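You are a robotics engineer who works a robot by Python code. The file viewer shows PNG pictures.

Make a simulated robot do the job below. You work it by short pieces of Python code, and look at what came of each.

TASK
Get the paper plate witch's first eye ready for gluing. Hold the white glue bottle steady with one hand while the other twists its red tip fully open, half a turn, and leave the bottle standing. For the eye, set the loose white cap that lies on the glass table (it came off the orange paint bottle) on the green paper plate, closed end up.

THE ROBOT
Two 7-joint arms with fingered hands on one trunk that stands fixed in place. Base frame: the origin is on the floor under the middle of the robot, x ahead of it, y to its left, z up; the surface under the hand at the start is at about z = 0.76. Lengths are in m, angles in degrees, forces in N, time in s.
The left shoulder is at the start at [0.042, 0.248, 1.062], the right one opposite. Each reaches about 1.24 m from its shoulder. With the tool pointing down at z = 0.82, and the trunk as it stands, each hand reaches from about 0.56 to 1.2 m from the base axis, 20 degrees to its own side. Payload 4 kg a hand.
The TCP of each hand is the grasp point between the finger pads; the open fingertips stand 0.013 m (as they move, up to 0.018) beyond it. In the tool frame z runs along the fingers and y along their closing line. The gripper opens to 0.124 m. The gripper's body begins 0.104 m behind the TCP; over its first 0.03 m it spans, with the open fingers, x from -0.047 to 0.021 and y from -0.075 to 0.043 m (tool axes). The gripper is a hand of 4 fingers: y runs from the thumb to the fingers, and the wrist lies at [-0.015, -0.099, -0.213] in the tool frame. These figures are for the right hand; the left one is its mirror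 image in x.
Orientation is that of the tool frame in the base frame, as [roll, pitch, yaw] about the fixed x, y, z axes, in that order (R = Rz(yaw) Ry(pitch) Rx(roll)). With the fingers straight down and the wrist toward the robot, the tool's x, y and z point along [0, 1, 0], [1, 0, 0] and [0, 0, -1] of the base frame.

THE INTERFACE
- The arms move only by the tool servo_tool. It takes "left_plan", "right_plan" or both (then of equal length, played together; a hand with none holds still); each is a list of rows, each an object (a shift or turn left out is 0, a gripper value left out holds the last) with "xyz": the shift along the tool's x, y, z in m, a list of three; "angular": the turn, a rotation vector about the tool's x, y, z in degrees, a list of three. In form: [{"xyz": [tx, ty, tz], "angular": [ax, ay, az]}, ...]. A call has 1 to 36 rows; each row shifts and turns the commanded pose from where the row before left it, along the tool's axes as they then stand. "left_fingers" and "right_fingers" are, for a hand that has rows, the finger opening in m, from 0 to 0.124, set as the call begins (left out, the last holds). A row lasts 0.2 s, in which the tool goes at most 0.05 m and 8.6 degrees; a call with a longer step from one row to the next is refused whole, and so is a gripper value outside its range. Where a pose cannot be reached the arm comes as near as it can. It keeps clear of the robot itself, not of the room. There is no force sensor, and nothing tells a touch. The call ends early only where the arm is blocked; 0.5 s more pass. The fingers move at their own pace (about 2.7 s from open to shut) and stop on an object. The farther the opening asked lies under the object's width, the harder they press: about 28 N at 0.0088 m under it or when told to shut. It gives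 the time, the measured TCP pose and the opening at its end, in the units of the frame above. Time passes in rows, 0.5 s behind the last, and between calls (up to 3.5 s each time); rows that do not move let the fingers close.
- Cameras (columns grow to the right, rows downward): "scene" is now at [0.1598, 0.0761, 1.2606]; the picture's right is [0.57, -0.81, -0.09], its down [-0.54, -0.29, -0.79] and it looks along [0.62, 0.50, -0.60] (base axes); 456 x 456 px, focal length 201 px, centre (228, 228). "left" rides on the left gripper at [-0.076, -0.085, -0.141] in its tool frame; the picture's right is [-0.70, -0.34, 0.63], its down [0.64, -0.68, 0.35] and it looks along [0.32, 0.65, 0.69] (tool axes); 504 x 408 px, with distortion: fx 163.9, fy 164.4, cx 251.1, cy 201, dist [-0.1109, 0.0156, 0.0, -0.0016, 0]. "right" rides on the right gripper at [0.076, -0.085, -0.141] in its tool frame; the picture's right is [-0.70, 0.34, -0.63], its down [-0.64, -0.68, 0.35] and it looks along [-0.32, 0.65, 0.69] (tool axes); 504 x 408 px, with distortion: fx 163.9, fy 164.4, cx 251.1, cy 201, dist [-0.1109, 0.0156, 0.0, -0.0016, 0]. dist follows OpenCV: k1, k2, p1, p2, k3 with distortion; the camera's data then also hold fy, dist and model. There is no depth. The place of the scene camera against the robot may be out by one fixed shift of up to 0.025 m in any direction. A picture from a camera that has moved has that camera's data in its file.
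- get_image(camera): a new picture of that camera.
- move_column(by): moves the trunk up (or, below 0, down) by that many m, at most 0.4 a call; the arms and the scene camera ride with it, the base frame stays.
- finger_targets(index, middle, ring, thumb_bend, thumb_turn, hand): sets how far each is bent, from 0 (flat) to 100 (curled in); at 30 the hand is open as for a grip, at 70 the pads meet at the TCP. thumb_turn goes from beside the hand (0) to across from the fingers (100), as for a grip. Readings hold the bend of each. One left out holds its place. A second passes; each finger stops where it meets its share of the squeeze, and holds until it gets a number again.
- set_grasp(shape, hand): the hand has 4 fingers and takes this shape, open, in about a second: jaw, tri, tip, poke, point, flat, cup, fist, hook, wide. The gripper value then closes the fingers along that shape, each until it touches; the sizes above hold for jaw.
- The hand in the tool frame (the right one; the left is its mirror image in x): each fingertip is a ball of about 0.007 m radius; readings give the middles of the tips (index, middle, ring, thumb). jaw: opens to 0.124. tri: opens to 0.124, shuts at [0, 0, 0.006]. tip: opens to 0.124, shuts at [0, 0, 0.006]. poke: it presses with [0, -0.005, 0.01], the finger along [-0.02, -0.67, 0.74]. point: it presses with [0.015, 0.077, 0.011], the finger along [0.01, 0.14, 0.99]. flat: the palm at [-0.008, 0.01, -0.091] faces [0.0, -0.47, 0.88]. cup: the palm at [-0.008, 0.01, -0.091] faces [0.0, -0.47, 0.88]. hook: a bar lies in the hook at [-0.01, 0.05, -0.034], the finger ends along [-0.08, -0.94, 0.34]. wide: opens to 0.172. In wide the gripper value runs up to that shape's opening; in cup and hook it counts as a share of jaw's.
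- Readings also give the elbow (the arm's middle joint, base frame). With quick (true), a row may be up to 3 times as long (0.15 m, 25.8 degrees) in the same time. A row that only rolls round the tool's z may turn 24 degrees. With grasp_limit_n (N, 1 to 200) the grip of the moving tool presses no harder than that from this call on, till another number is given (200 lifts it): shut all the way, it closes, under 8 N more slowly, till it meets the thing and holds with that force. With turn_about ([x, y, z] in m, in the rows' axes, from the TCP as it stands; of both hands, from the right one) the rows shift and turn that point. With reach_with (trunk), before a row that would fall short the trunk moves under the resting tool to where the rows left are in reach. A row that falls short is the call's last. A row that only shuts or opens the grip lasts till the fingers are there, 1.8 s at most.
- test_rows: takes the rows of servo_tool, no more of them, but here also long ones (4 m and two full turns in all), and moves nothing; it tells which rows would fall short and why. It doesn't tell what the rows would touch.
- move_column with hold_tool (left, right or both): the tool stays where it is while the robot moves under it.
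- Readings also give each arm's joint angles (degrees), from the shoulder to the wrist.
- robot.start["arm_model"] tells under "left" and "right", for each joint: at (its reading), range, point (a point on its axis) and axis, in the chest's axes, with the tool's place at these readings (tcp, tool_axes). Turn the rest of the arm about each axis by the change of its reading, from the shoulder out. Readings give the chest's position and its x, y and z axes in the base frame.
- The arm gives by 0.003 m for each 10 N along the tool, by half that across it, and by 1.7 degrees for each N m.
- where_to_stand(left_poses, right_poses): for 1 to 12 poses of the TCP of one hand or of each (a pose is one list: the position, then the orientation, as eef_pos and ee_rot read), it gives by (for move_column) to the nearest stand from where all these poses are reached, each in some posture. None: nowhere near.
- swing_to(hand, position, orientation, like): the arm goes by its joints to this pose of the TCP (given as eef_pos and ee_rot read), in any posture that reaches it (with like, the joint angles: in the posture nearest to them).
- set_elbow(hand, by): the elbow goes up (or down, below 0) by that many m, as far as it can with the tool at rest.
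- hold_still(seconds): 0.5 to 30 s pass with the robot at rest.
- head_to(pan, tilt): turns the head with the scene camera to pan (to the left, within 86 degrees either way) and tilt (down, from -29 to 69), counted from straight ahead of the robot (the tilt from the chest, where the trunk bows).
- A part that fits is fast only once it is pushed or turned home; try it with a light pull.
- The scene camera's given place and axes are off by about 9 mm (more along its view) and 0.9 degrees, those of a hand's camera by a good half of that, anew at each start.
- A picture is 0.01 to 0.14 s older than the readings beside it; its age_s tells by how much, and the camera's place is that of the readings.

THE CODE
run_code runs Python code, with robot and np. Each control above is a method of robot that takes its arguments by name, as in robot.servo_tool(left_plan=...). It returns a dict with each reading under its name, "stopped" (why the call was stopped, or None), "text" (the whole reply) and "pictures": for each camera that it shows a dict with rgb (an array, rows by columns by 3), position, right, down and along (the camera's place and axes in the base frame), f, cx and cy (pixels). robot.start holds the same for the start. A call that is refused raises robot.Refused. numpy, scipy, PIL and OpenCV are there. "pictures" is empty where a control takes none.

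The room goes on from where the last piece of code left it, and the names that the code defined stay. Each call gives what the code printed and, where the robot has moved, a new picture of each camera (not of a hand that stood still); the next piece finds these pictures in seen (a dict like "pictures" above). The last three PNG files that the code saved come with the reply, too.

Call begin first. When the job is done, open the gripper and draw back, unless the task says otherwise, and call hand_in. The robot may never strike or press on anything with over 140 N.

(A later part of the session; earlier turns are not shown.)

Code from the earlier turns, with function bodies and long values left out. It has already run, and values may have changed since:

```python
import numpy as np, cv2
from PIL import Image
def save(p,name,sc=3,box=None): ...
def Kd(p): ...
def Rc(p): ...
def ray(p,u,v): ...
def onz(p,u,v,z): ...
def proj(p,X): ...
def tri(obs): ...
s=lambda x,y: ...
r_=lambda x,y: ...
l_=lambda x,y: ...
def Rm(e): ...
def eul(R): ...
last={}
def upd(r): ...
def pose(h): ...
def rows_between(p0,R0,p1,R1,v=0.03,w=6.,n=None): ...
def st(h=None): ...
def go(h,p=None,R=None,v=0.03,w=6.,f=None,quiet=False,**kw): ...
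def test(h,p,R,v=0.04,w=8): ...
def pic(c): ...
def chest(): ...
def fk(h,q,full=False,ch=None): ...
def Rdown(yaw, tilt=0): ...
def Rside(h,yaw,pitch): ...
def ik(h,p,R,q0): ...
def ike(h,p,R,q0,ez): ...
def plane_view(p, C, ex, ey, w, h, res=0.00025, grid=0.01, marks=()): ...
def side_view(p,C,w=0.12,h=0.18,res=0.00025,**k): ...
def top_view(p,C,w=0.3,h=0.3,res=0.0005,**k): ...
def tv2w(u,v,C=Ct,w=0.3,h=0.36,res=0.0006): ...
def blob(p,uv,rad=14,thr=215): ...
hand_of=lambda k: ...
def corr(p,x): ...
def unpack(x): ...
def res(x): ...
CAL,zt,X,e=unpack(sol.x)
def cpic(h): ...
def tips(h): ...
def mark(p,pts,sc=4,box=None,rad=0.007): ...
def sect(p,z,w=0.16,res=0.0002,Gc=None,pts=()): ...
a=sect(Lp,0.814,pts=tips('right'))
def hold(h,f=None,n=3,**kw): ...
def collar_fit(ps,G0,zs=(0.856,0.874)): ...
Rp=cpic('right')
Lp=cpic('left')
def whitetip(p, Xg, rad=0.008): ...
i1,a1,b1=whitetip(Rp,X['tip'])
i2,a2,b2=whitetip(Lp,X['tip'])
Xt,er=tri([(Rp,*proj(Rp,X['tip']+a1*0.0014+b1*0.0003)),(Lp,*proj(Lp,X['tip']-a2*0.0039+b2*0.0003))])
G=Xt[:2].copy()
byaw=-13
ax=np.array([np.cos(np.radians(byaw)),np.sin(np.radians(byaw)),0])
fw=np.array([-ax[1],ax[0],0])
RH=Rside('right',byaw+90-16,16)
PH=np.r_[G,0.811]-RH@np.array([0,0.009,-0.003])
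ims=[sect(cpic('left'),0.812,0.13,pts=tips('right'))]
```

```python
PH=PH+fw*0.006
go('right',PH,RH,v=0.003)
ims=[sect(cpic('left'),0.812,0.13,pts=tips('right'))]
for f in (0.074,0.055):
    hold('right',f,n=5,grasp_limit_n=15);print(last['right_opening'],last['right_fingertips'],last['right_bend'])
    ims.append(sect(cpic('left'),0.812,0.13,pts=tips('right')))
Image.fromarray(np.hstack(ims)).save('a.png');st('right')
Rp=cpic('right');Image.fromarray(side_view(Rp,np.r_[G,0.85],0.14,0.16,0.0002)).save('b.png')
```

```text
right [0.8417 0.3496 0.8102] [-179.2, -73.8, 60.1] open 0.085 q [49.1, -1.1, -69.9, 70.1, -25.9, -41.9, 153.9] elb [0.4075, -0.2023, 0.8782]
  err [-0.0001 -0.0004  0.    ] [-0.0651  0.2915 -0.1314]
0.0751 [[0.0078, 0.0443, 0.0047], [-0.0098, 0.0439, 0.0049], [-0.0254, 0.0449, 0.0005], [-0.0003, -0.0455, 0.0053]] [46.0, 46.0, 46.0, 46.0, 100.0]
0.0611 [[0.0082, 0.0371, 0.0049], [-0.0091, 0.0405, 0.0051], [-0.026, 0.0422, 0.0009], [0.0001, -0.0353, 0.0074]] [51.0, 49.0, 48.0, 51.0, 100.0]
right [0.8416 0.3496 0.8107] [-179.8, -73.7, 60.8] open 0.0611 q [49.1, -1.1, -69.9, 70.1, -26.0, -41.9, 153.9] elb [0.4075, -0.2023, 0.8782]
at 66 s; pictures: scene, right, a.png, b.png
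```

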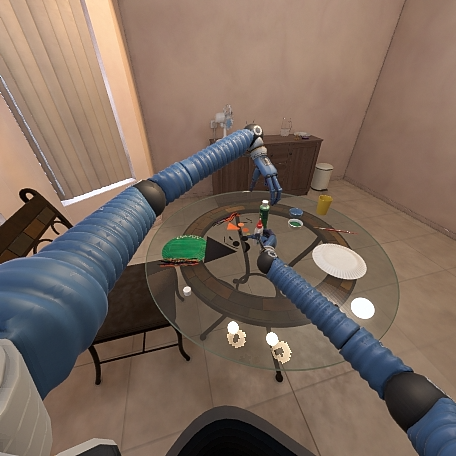

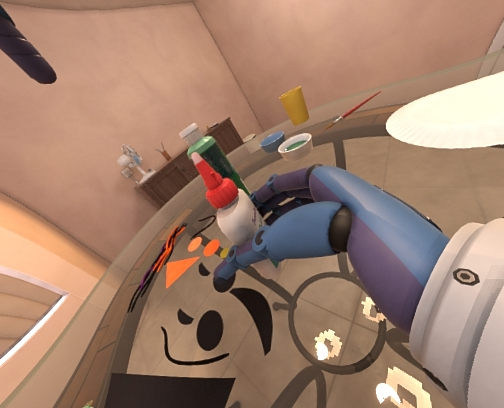

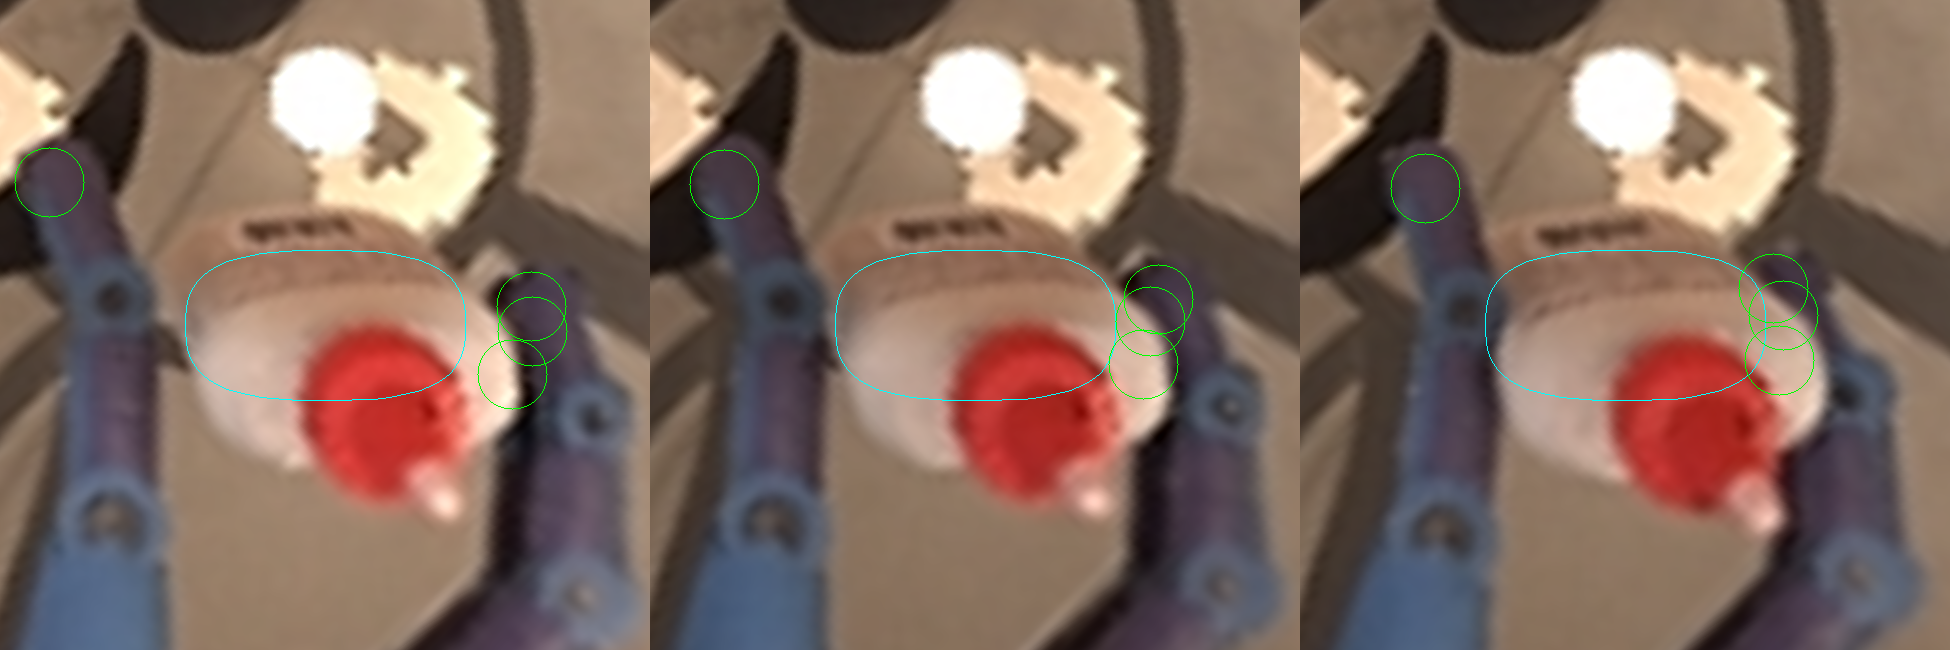

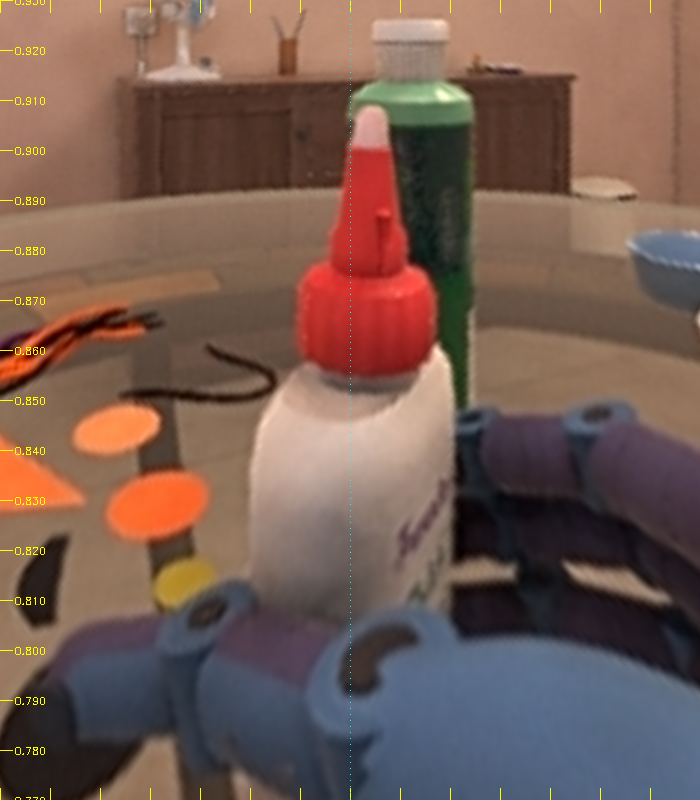

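```python
hold('right',0.05,n=5,grasp_limit_n=18);print(last['right_opening'],last['right_fingertips'])
go('left',np.r_[G[0]+0.002,G[1]-0.003,0.94],Rdown(-118),v=0.015,f=0.04)
print(last['left_fingertips'])
Rp=cpic('right');Lp=cpic('left')
Xg=np.r_[G[0]+0.002,G[1]-0.003,0.9036]
i1,a1,b1=whitetip(Rp,Xg);i2,a2,b2=whitetip(Lp,Xg)
for i in (i1,i2): i[200,::5]=255;i[::5,200]=255
Image.fromarray(np.hstack([i1,i2])).save('a.png')
Image.fromarray(np.hstack([side_view(Rp,np.r_[Xg[:2],0.91],0.1,0.12,0.000125),side_view(Lp,np.r_[Xg[:2],0.89],0.1,0.12,0.000125)])).save('b.png')
```

```text
0.0611 [[0.0082, 0.0371, 0.0049], [-0.0091, 0.0405, 0.0051], [-0.025, 0.0417, 0.001], [0.0005, -0.0345, 0.0081]]
left [0.8519 0.3339 0.9417] [-179.9, -0.1, -27.8] open 0.0414 q [73.5, 35.8, -59.3, 59.7, 104.3, -102.8, -92.6] elb [0.4428, 0.5248, 1.1022]
  err [ 0.003  -0.0004  0.0017] [ 0.0416 -0.1352  0.2001]
[[-0.0092, 0.0274, 0.0051], [0.0083, 0.0274, 0.005], [0.0232, -0.0099, -0.0669], [-0.0006, -0.0276, 0.0078]]
at 69 s; pictures: scene, left, a.png, b.png
```

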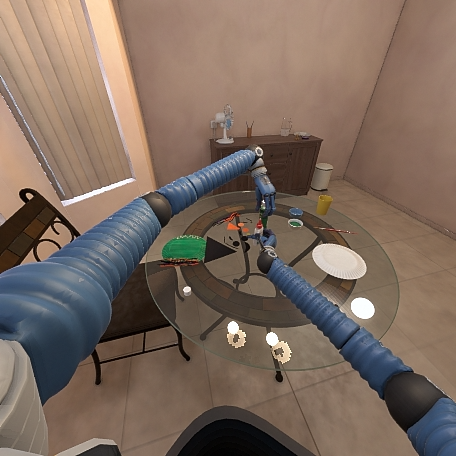

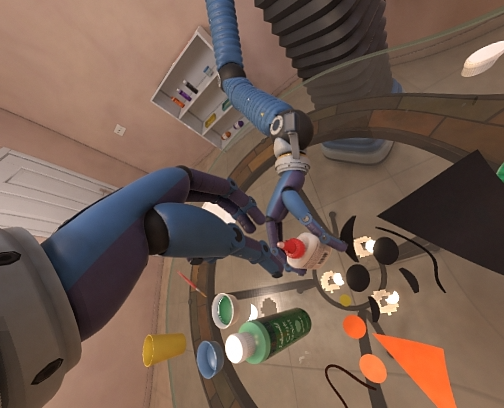

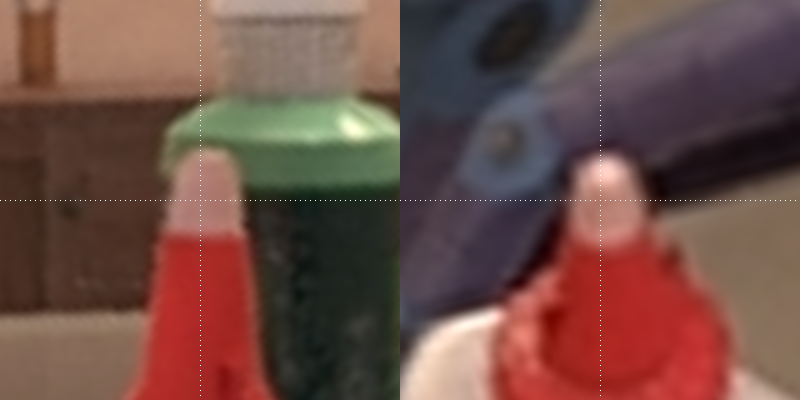

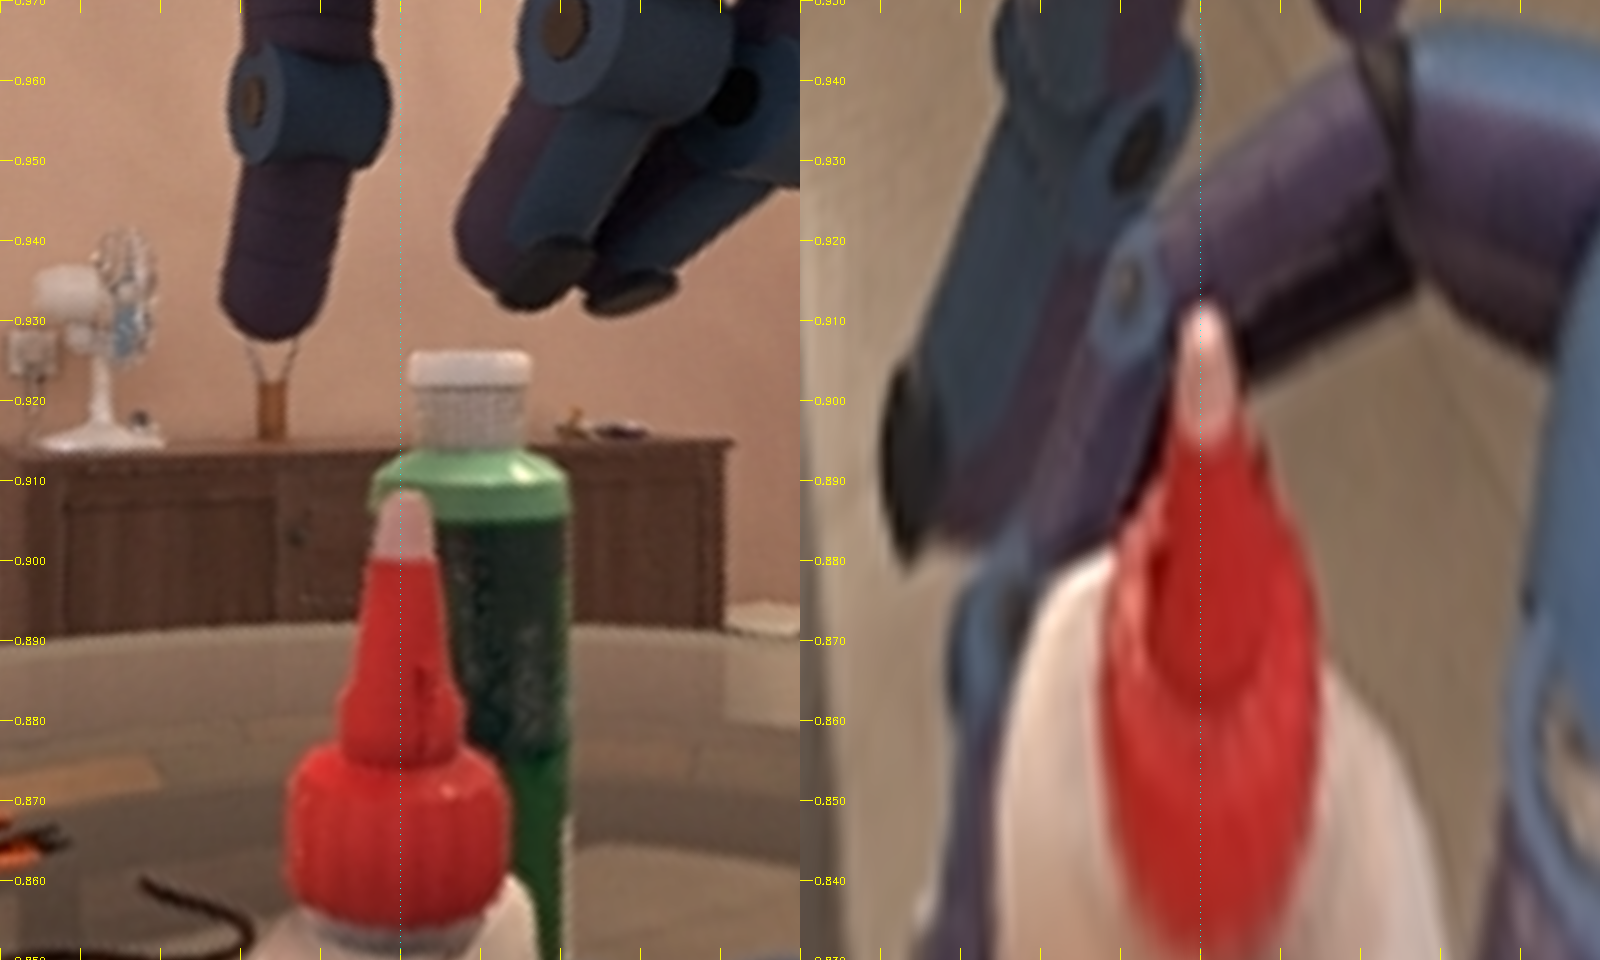

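```python
Xt,er=tri([(Rp,*proj(Rp,Xg+a1*0.0006)),(Lp,*proj(Lp,Xg+a2*0.0005))]);print(Xt,er)
N=Xt[:2]-a1[:2]*0.0005
Y0=-122
RL=Rdown(Y0)
PL=np.r_[N,0.8925]-RL@np.array([-0.0004,0.001,0])
go('left',PL+[0,0,0.03],RL,v=0.01)
go('left',PL,RL,v=0.006,f=0.032)
def look(n='a.png'):
    global Rp,Lp
    Rp=cpic('right');Lp=cpic('left')
    t=tips('left')[[0,1,3]]
    print('tips rel. axis (tool axes)',((t-np.r_[N,0.876])@pose('left')[1]).round(4).tolist(),last['left_opening'],last['right_opening'])
    a=side_view(Rp,np.r_[N,0.89],0.08,0.09,0.000125)
    b=whitetip2(Lp,np.r_[N,0.888])
    im=np.hstack([a,b])
    if n: Image.fromarray(im).save(n)
    return im
def whitetip2(p,Xg,w=0.09,res=0.000125):
    d=Xg-p['position'];d/=np.linalg.norm(d);a=np.cross(d,[0,0,1.]);a/=np.linalg.norm(a);b=np.cross(a,d)
    im=plane_view(p,Xg,a,b,w,w,res,grid=0);im[::6,im.shape[1]//2]=(0,255,255);return im
look();
```

```text
[0.8485 0.3338 0.9035] [0.0003, 0.0003]
left [0.8487 0.3357 0.9217] [179.8, -0.3, -32.0] open 0.0414 q [73.5, 35.5, -61.2, 58.6, 104.8, -103.7, -97.2] elb [0.4396, 0.5261, 1.0967]
  err [-0.0005  0.0008 -0.0008] [-0.3286 -0.1484 -0.0005]
left [0.8485 0.3357 0.8928] [180.0, 0.2, -32.4] open 0.0318 q [72.0, 34.7, -61.4, 57.2, 103.5, -103.1, -99.0] elb [0.4446, 0.5195, 1.082]
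  err [-0.0007  0.0008  0.0003] [ 0.1066  0.1692 -0.4   ]
tips rel. axis (tool axes) [[-0.0092, 0.0214, -0.0121], [0.0081, 0.0214, -0.0115], [0.0003, -0.0256, -0.0097]] 0.0318 0.0609
at 72 s; pictures: scene, left, a.png
```

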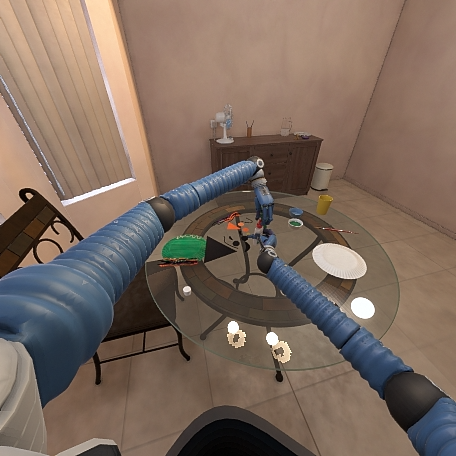

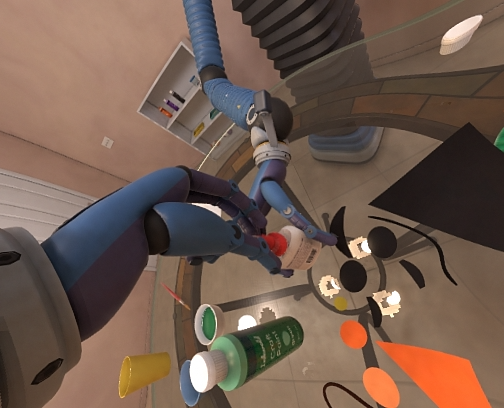

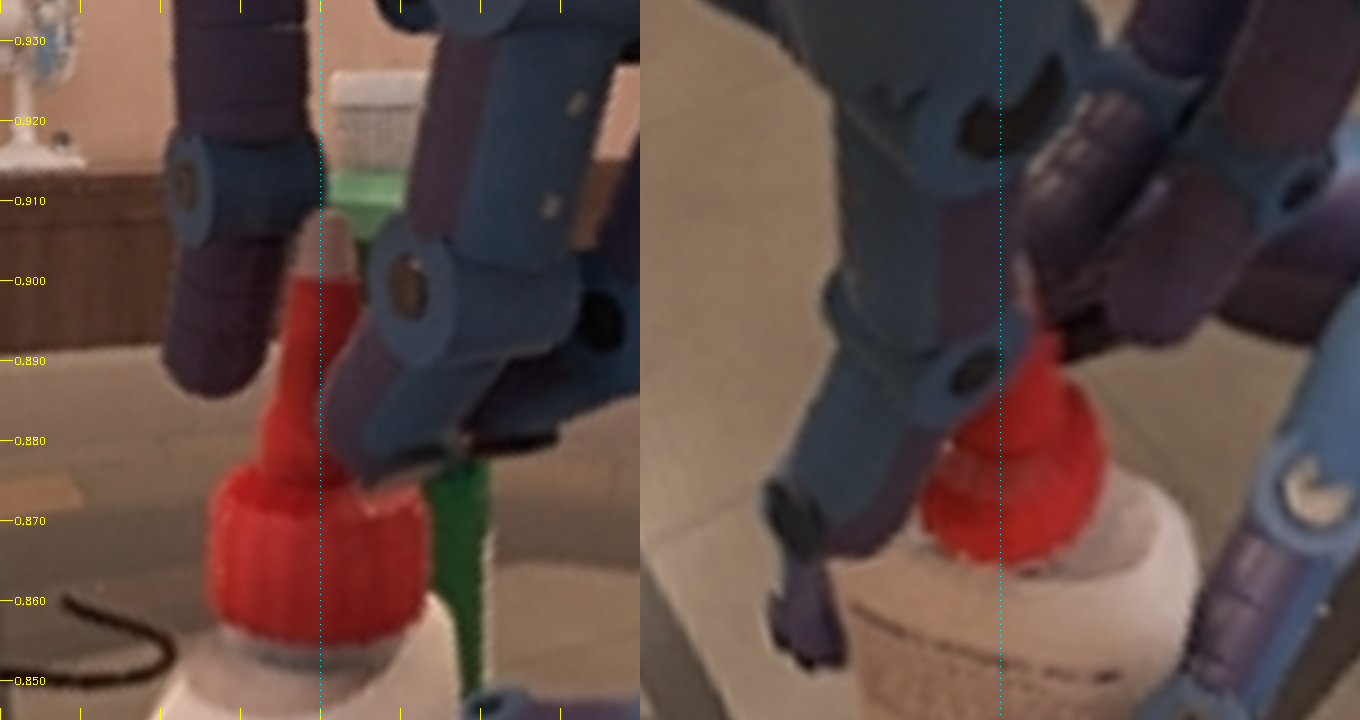

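```python
hold('left',0.02,n=3);a=look(None)
hold('left',0.015,n=3,grasp_limit_n=15);b=look(None)
Image.fromarray(np.vstack([a,b])).save('a.png')
```

```text
tips rel. axis (tool axes) [[-0.0104, 0.0159, -0.0112], [0.0081, 0.0159, -0.0114], [-0.0015, -0.0198, -0.0098]] 0.0209 0.0592
tips rel. axis (tool axes) [[-0.0096, 0.0146, -0.0136], [0.0088, 0.0153, -0.013], [0.0003, -0.0158, -0.0119]] 0.0151 0.0603
at 74 s; pictures: scene, left, a.png
```

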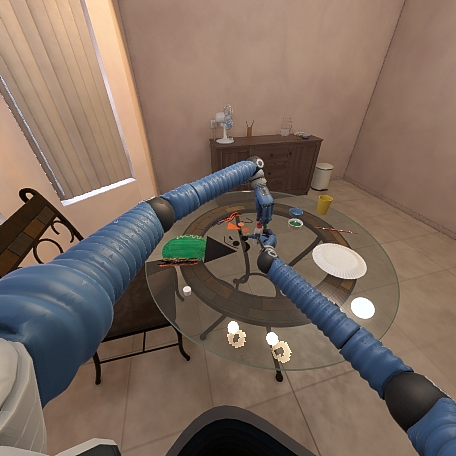

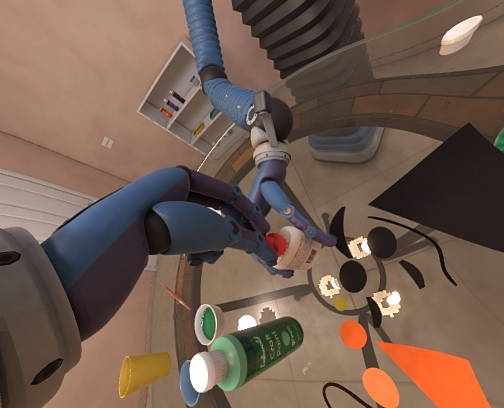

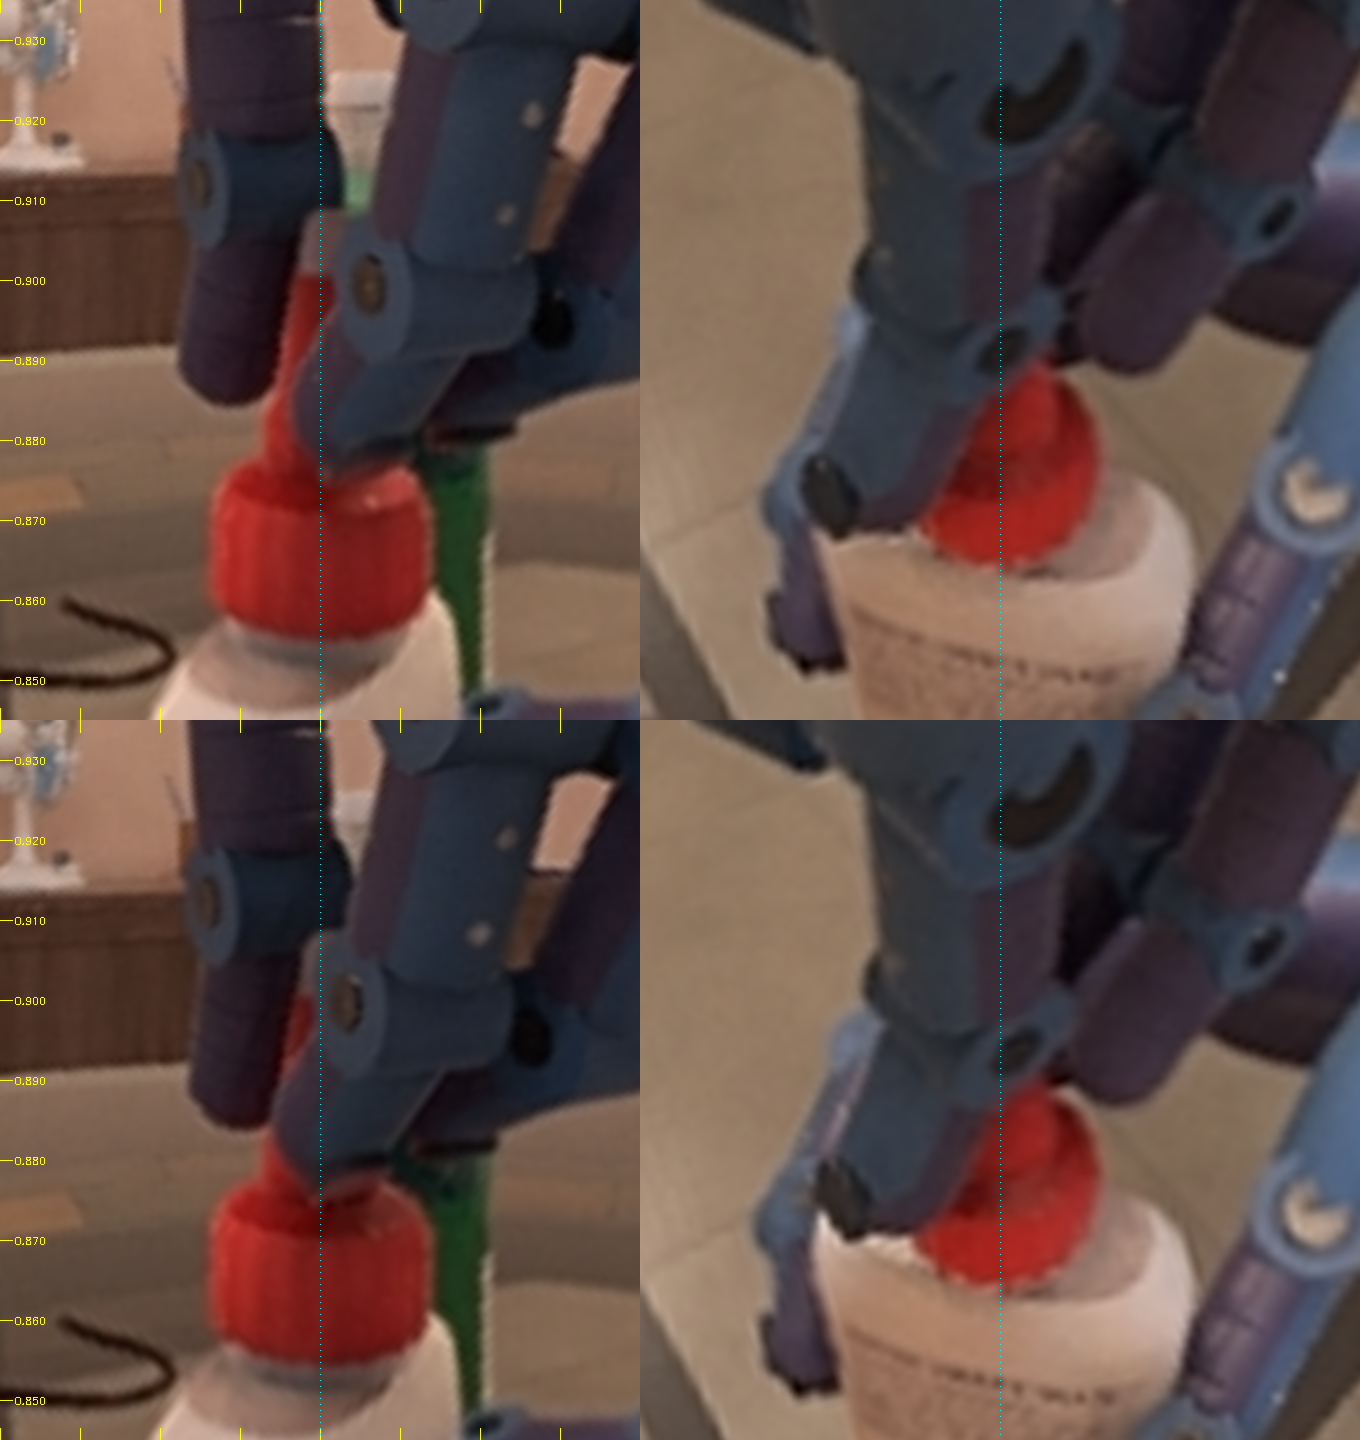

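```python
hold('left',0.0,n=6,grasp_limit_n=18);a=look('a.png');print(last['left_fingertips'],last['left_bend']);st()
```

```text
tips rel. axis (tool axes) [[-0.0083, 0.007, -0.0142], [0.0099, 0.0106, -0.0118], [-0.0011, -0.0082, -0.0106]] 0.0054 0.0602
[[-0.0087, 0.0072, 0.0039], [0.0095, 0.0108, 0.0063], [0.0244, -0.0066, -0.0793], [-0.0015, -0.008, 0.0075]] [70.0, 67.0, 100.0, 72.0, 100.0]
left [0.8489 0.3344 0.8941] [179.4, -0.1, -32.4] open 0.0054 q [71.9, 34.7, -61.2, 57.1, 103.9, -103.1, -99.1] elb [0.4402, 0.5208, 1.0843]
right [0.8414 0.3494 0.8096] [179.9, -73.8, 61.1] open 0.0602 q [49.1, -1.1, -69.9, 70.2, -26.0, -42.0, 153.8] elb [0.4063, -0.2019, 0.8771]
at 76 s; pictures: scene, left, a.png
```

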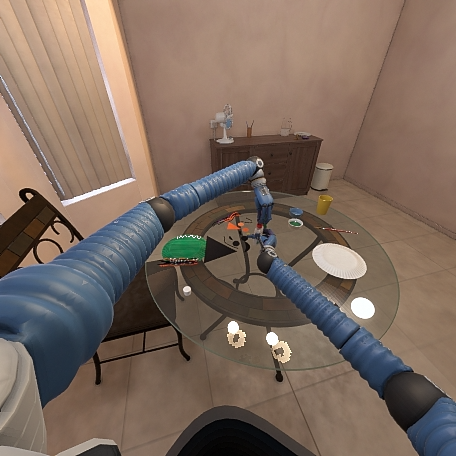

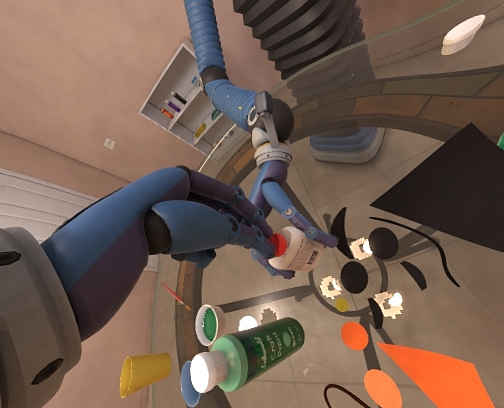

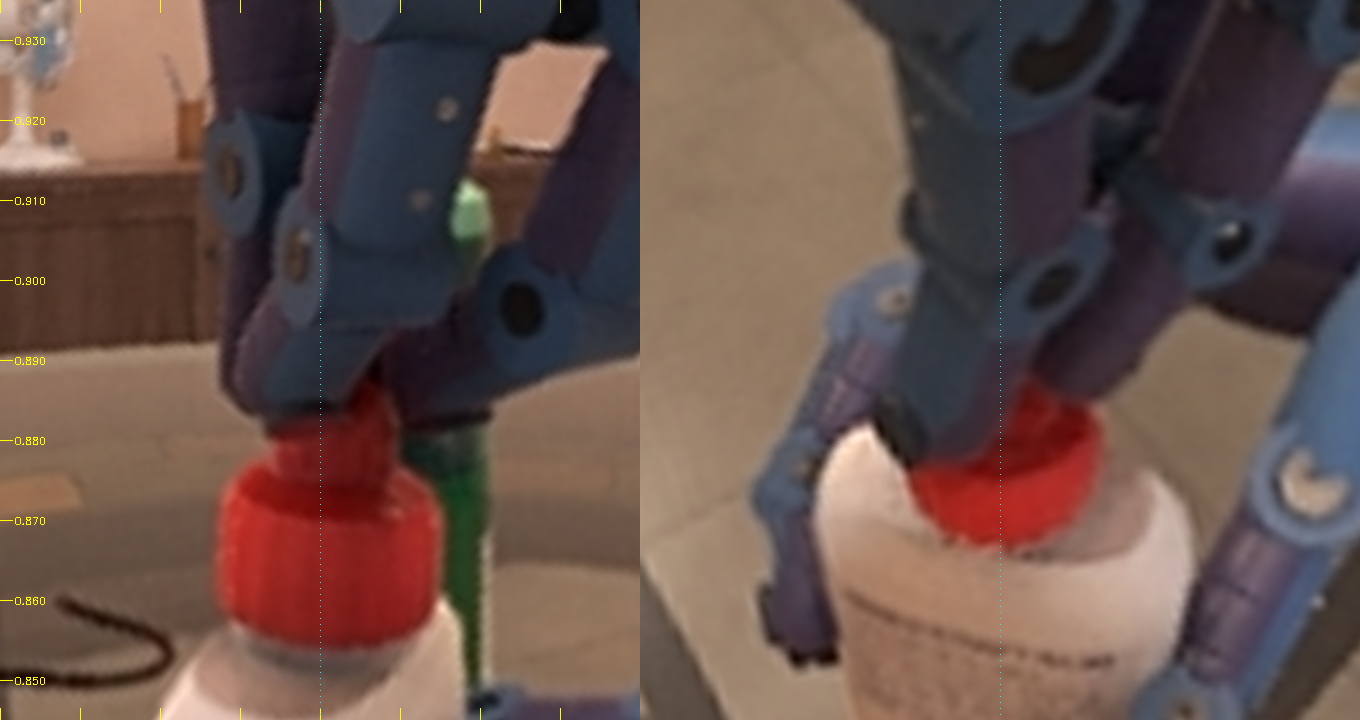

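```python
TA=[0.001,0.002,0.006]
def twist(deg,step=5.):
    n=int(np.ceil(abs(deg)/step))
    r=upd(robot.servo_tool(left_plan=[{'xyz':[0,0,0],'angular':[0,0,-deg/n]}]*n,turn_about=TA))
    print(r['stopped']);st('left');print(last['left_fingertips'])
def zoom():
    return np.hstack([side_view(Rp,np.r_[N,0.882],0.05,0.05,0.00008),whitetip2(Lp,np.r_[N,0.88],0.05,0.00008)])
Z=[zoom()]
twist(22);look(None);Z.append(zoom())
twist(23);look('a.png');Z.append(zoom())
Image.fromarray(np.vstack(Z)).save('b.png')
```

```text
None
left [0.8485 0.334  0.8943] [179.8, 0.3, -10.3] open 0.0047 q [68.8, 39.2, -58.9, 64.7, 103.6, -89.8, -78.8] elb [0.4102, 0.554, 1.0726]
[[-0.0087, 0.0072, 0.0039], [0.0089, 0.0124, 0.0061], [0.0239, -0.0057, -0.08], [-0.0015, -0.008, 0.0075]]
tips rel. axis (tool axes) [[-0.0086, 0.0075, -0.0144], [0.009, 0.0127, -0.0122], [-0.0014, -0.0077, -0.0108]] 0.0047 0.0598
None
left [0.8468 0.3331 0.8929] [179.9, -0.4, 12.8] open 0.0048 q [66.1, 44.1, -58.1, 73.9, 98.6, -75.1, -56.1] elb [0.3819, 0.5866, 1.0675]
[[-0.0087, 0.0072, 0.0039], [0.0089, 0.0124, 0.0061], [0.0239, -0.0057, -0.08], [-0.0015, -0.008, 0.0075]]
tips rel. axis (tool axes) [[-0.0104, 0.008, -0.013], [0.0072, 0.0132, -0.0108], [-0.0032, -0.0072, -0.0094]] 0.0048 0.0593
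at 79 s; pictures: scene, left, a.png, b.png
```

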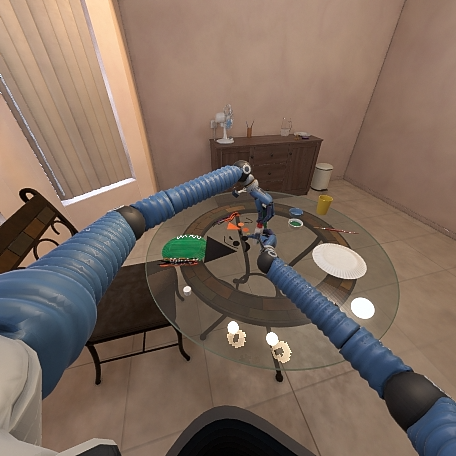

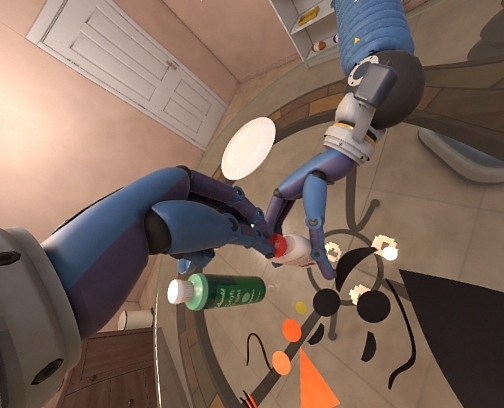

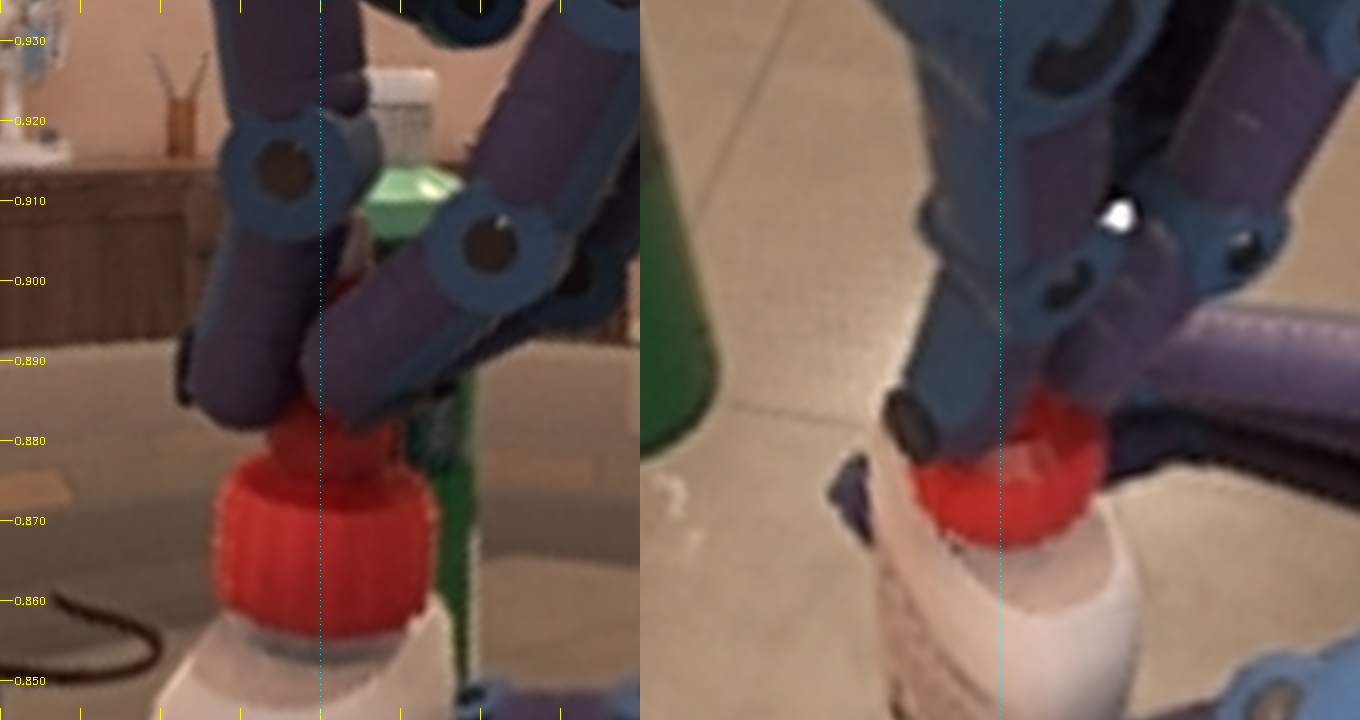

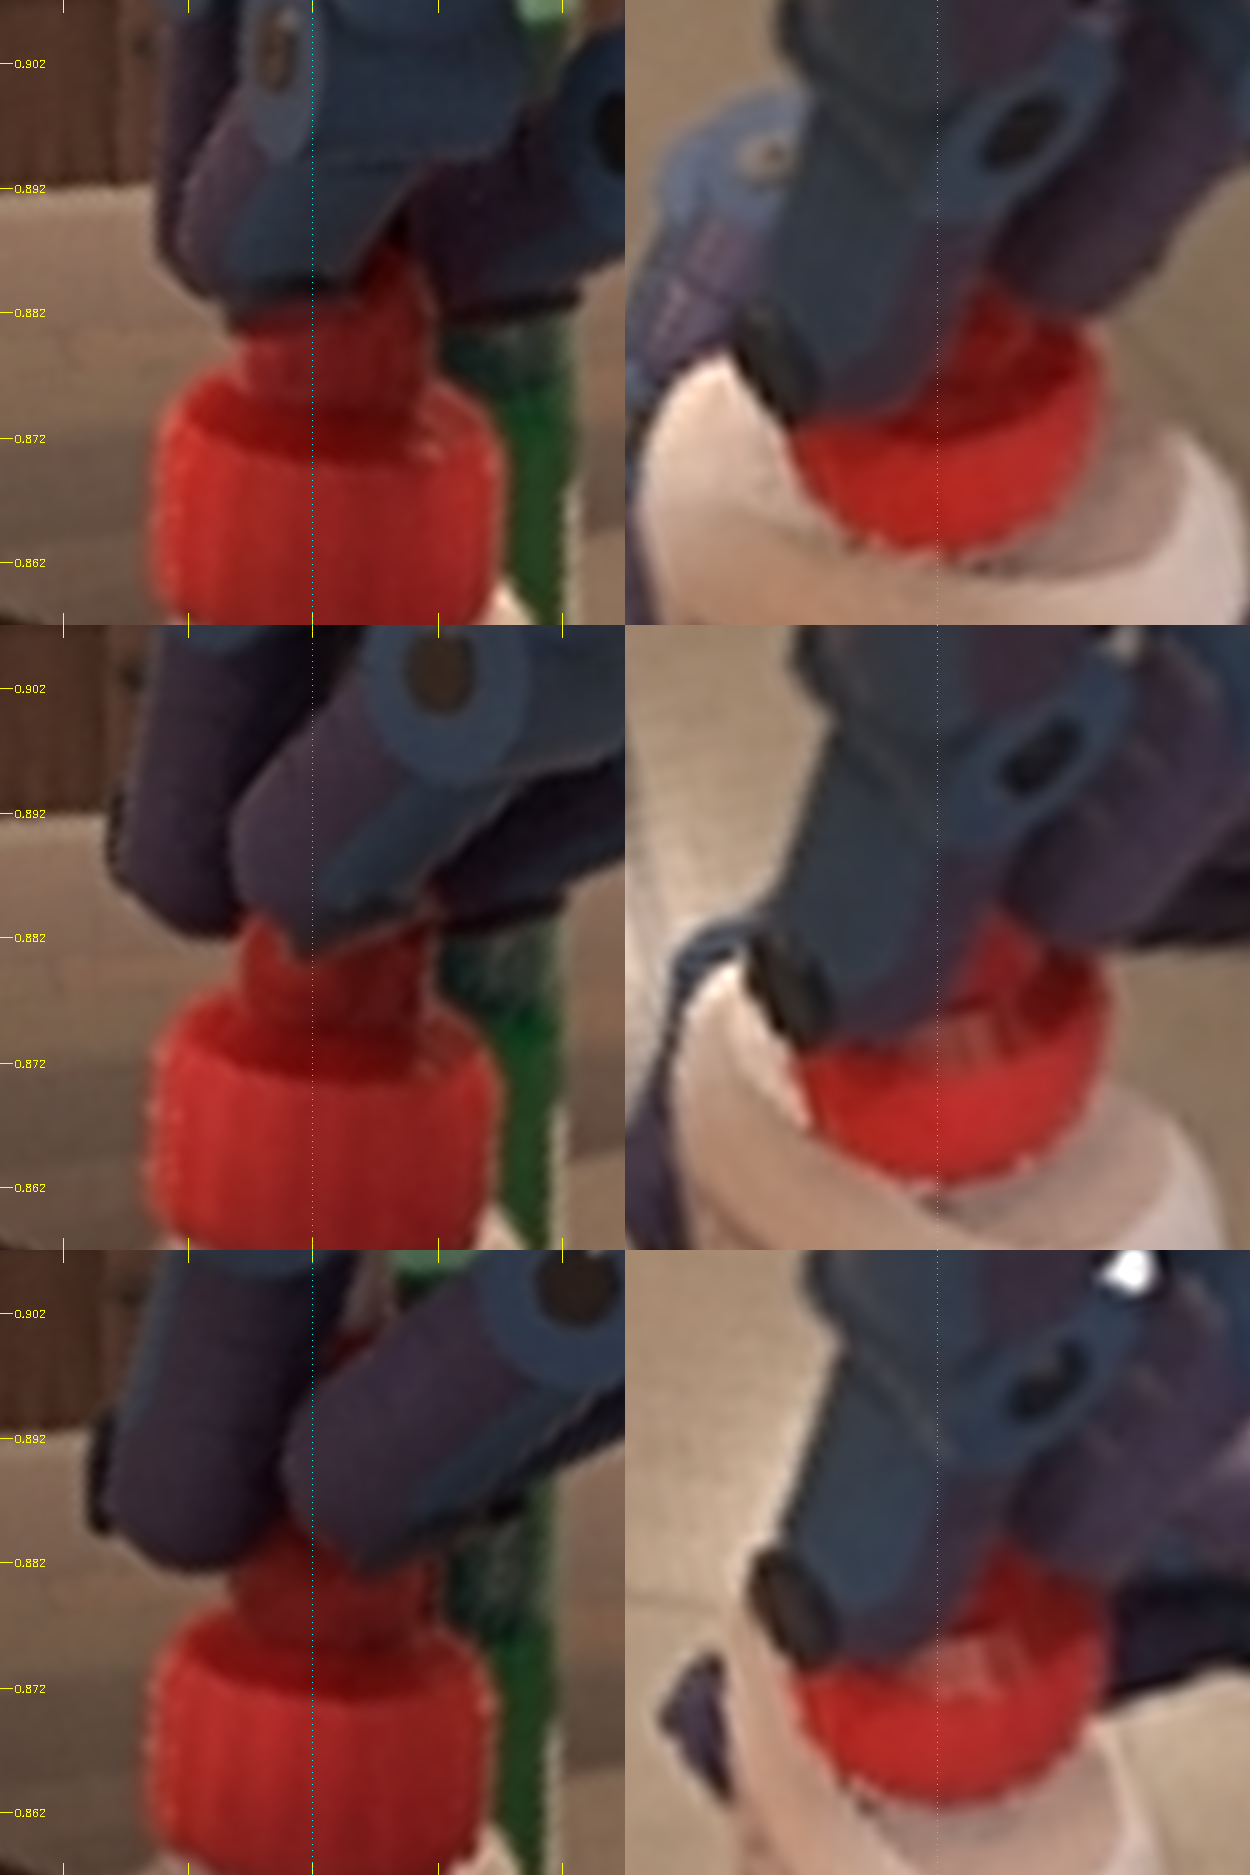

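```python
def redzoom(p,z=0.881):
    im=side_view(p,np.r_[N,z],0.036,0.03,0.00008,grid=0)[...,0].astype(float)
    im=np.clip((im-70)/(170-70),0,1)*255
    return np.repeat(im.astype(np.uint8)[...,None],3,2)
RZ=[redzoom(Rp)]
twist(45);look(None);RZ.append(redzoom(Rp));Z=[zoom()]
twist(35);look('a.png');RZ.append(redzoom(Rp));Z.append(zoom())
Image.fromarray(np.vstack(Z)).save('b.png');Image.fromarray(np.hstack(RZ)).save('c.png')
```

```text
None
left [0.8463 0.3326 0.8934] [179.6, -0.5, 57.8] open 0.0047 q [64.3, 49.8, -61.1, 88.3, 71.2, -59.2, 0.8] elb [0.343, 0.6248, 1.071]
[[-0.0087, 0.0058, 0.0039], [0.0089, 0.0124, 0.0061], [0.0239, -0.0057, -0.08], [-0.0015, -0.008, 0.0075]]
tips rel. axis (tool axes) [[-0.0111, 0.0051, -0.0135], [0.0065, 0.0117, -0.0113], [-0.0039, -0.0087, -0.0099]] 0.0047 0.0589
None
left [0.8466 0.3328 0.8935] [179.6, -0.4, 92.7] open 0.0048 q [63.9, 48.4, -62.0, 93.7, 45.9, -70.1, 45.2] elb [0.3512, 0.6174, 1.0603]
[[-0.0085, 0.0057, 0.0028], [0.0089, 0.0124, 0.0061], [0.0239, -0.0057, -0.08], [-0.0015, -0.008, 0.0075]]
tips rel. axis (tool axes) [[-0.0098, 0.004, -0.0147], [0.0076, 0.0107, -0.0114], [-0.0028, -0.0097, -0.01]] 0.0048 0.0587
at 83 s; pictures: scene, left, a.png, b.png, c.png
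```

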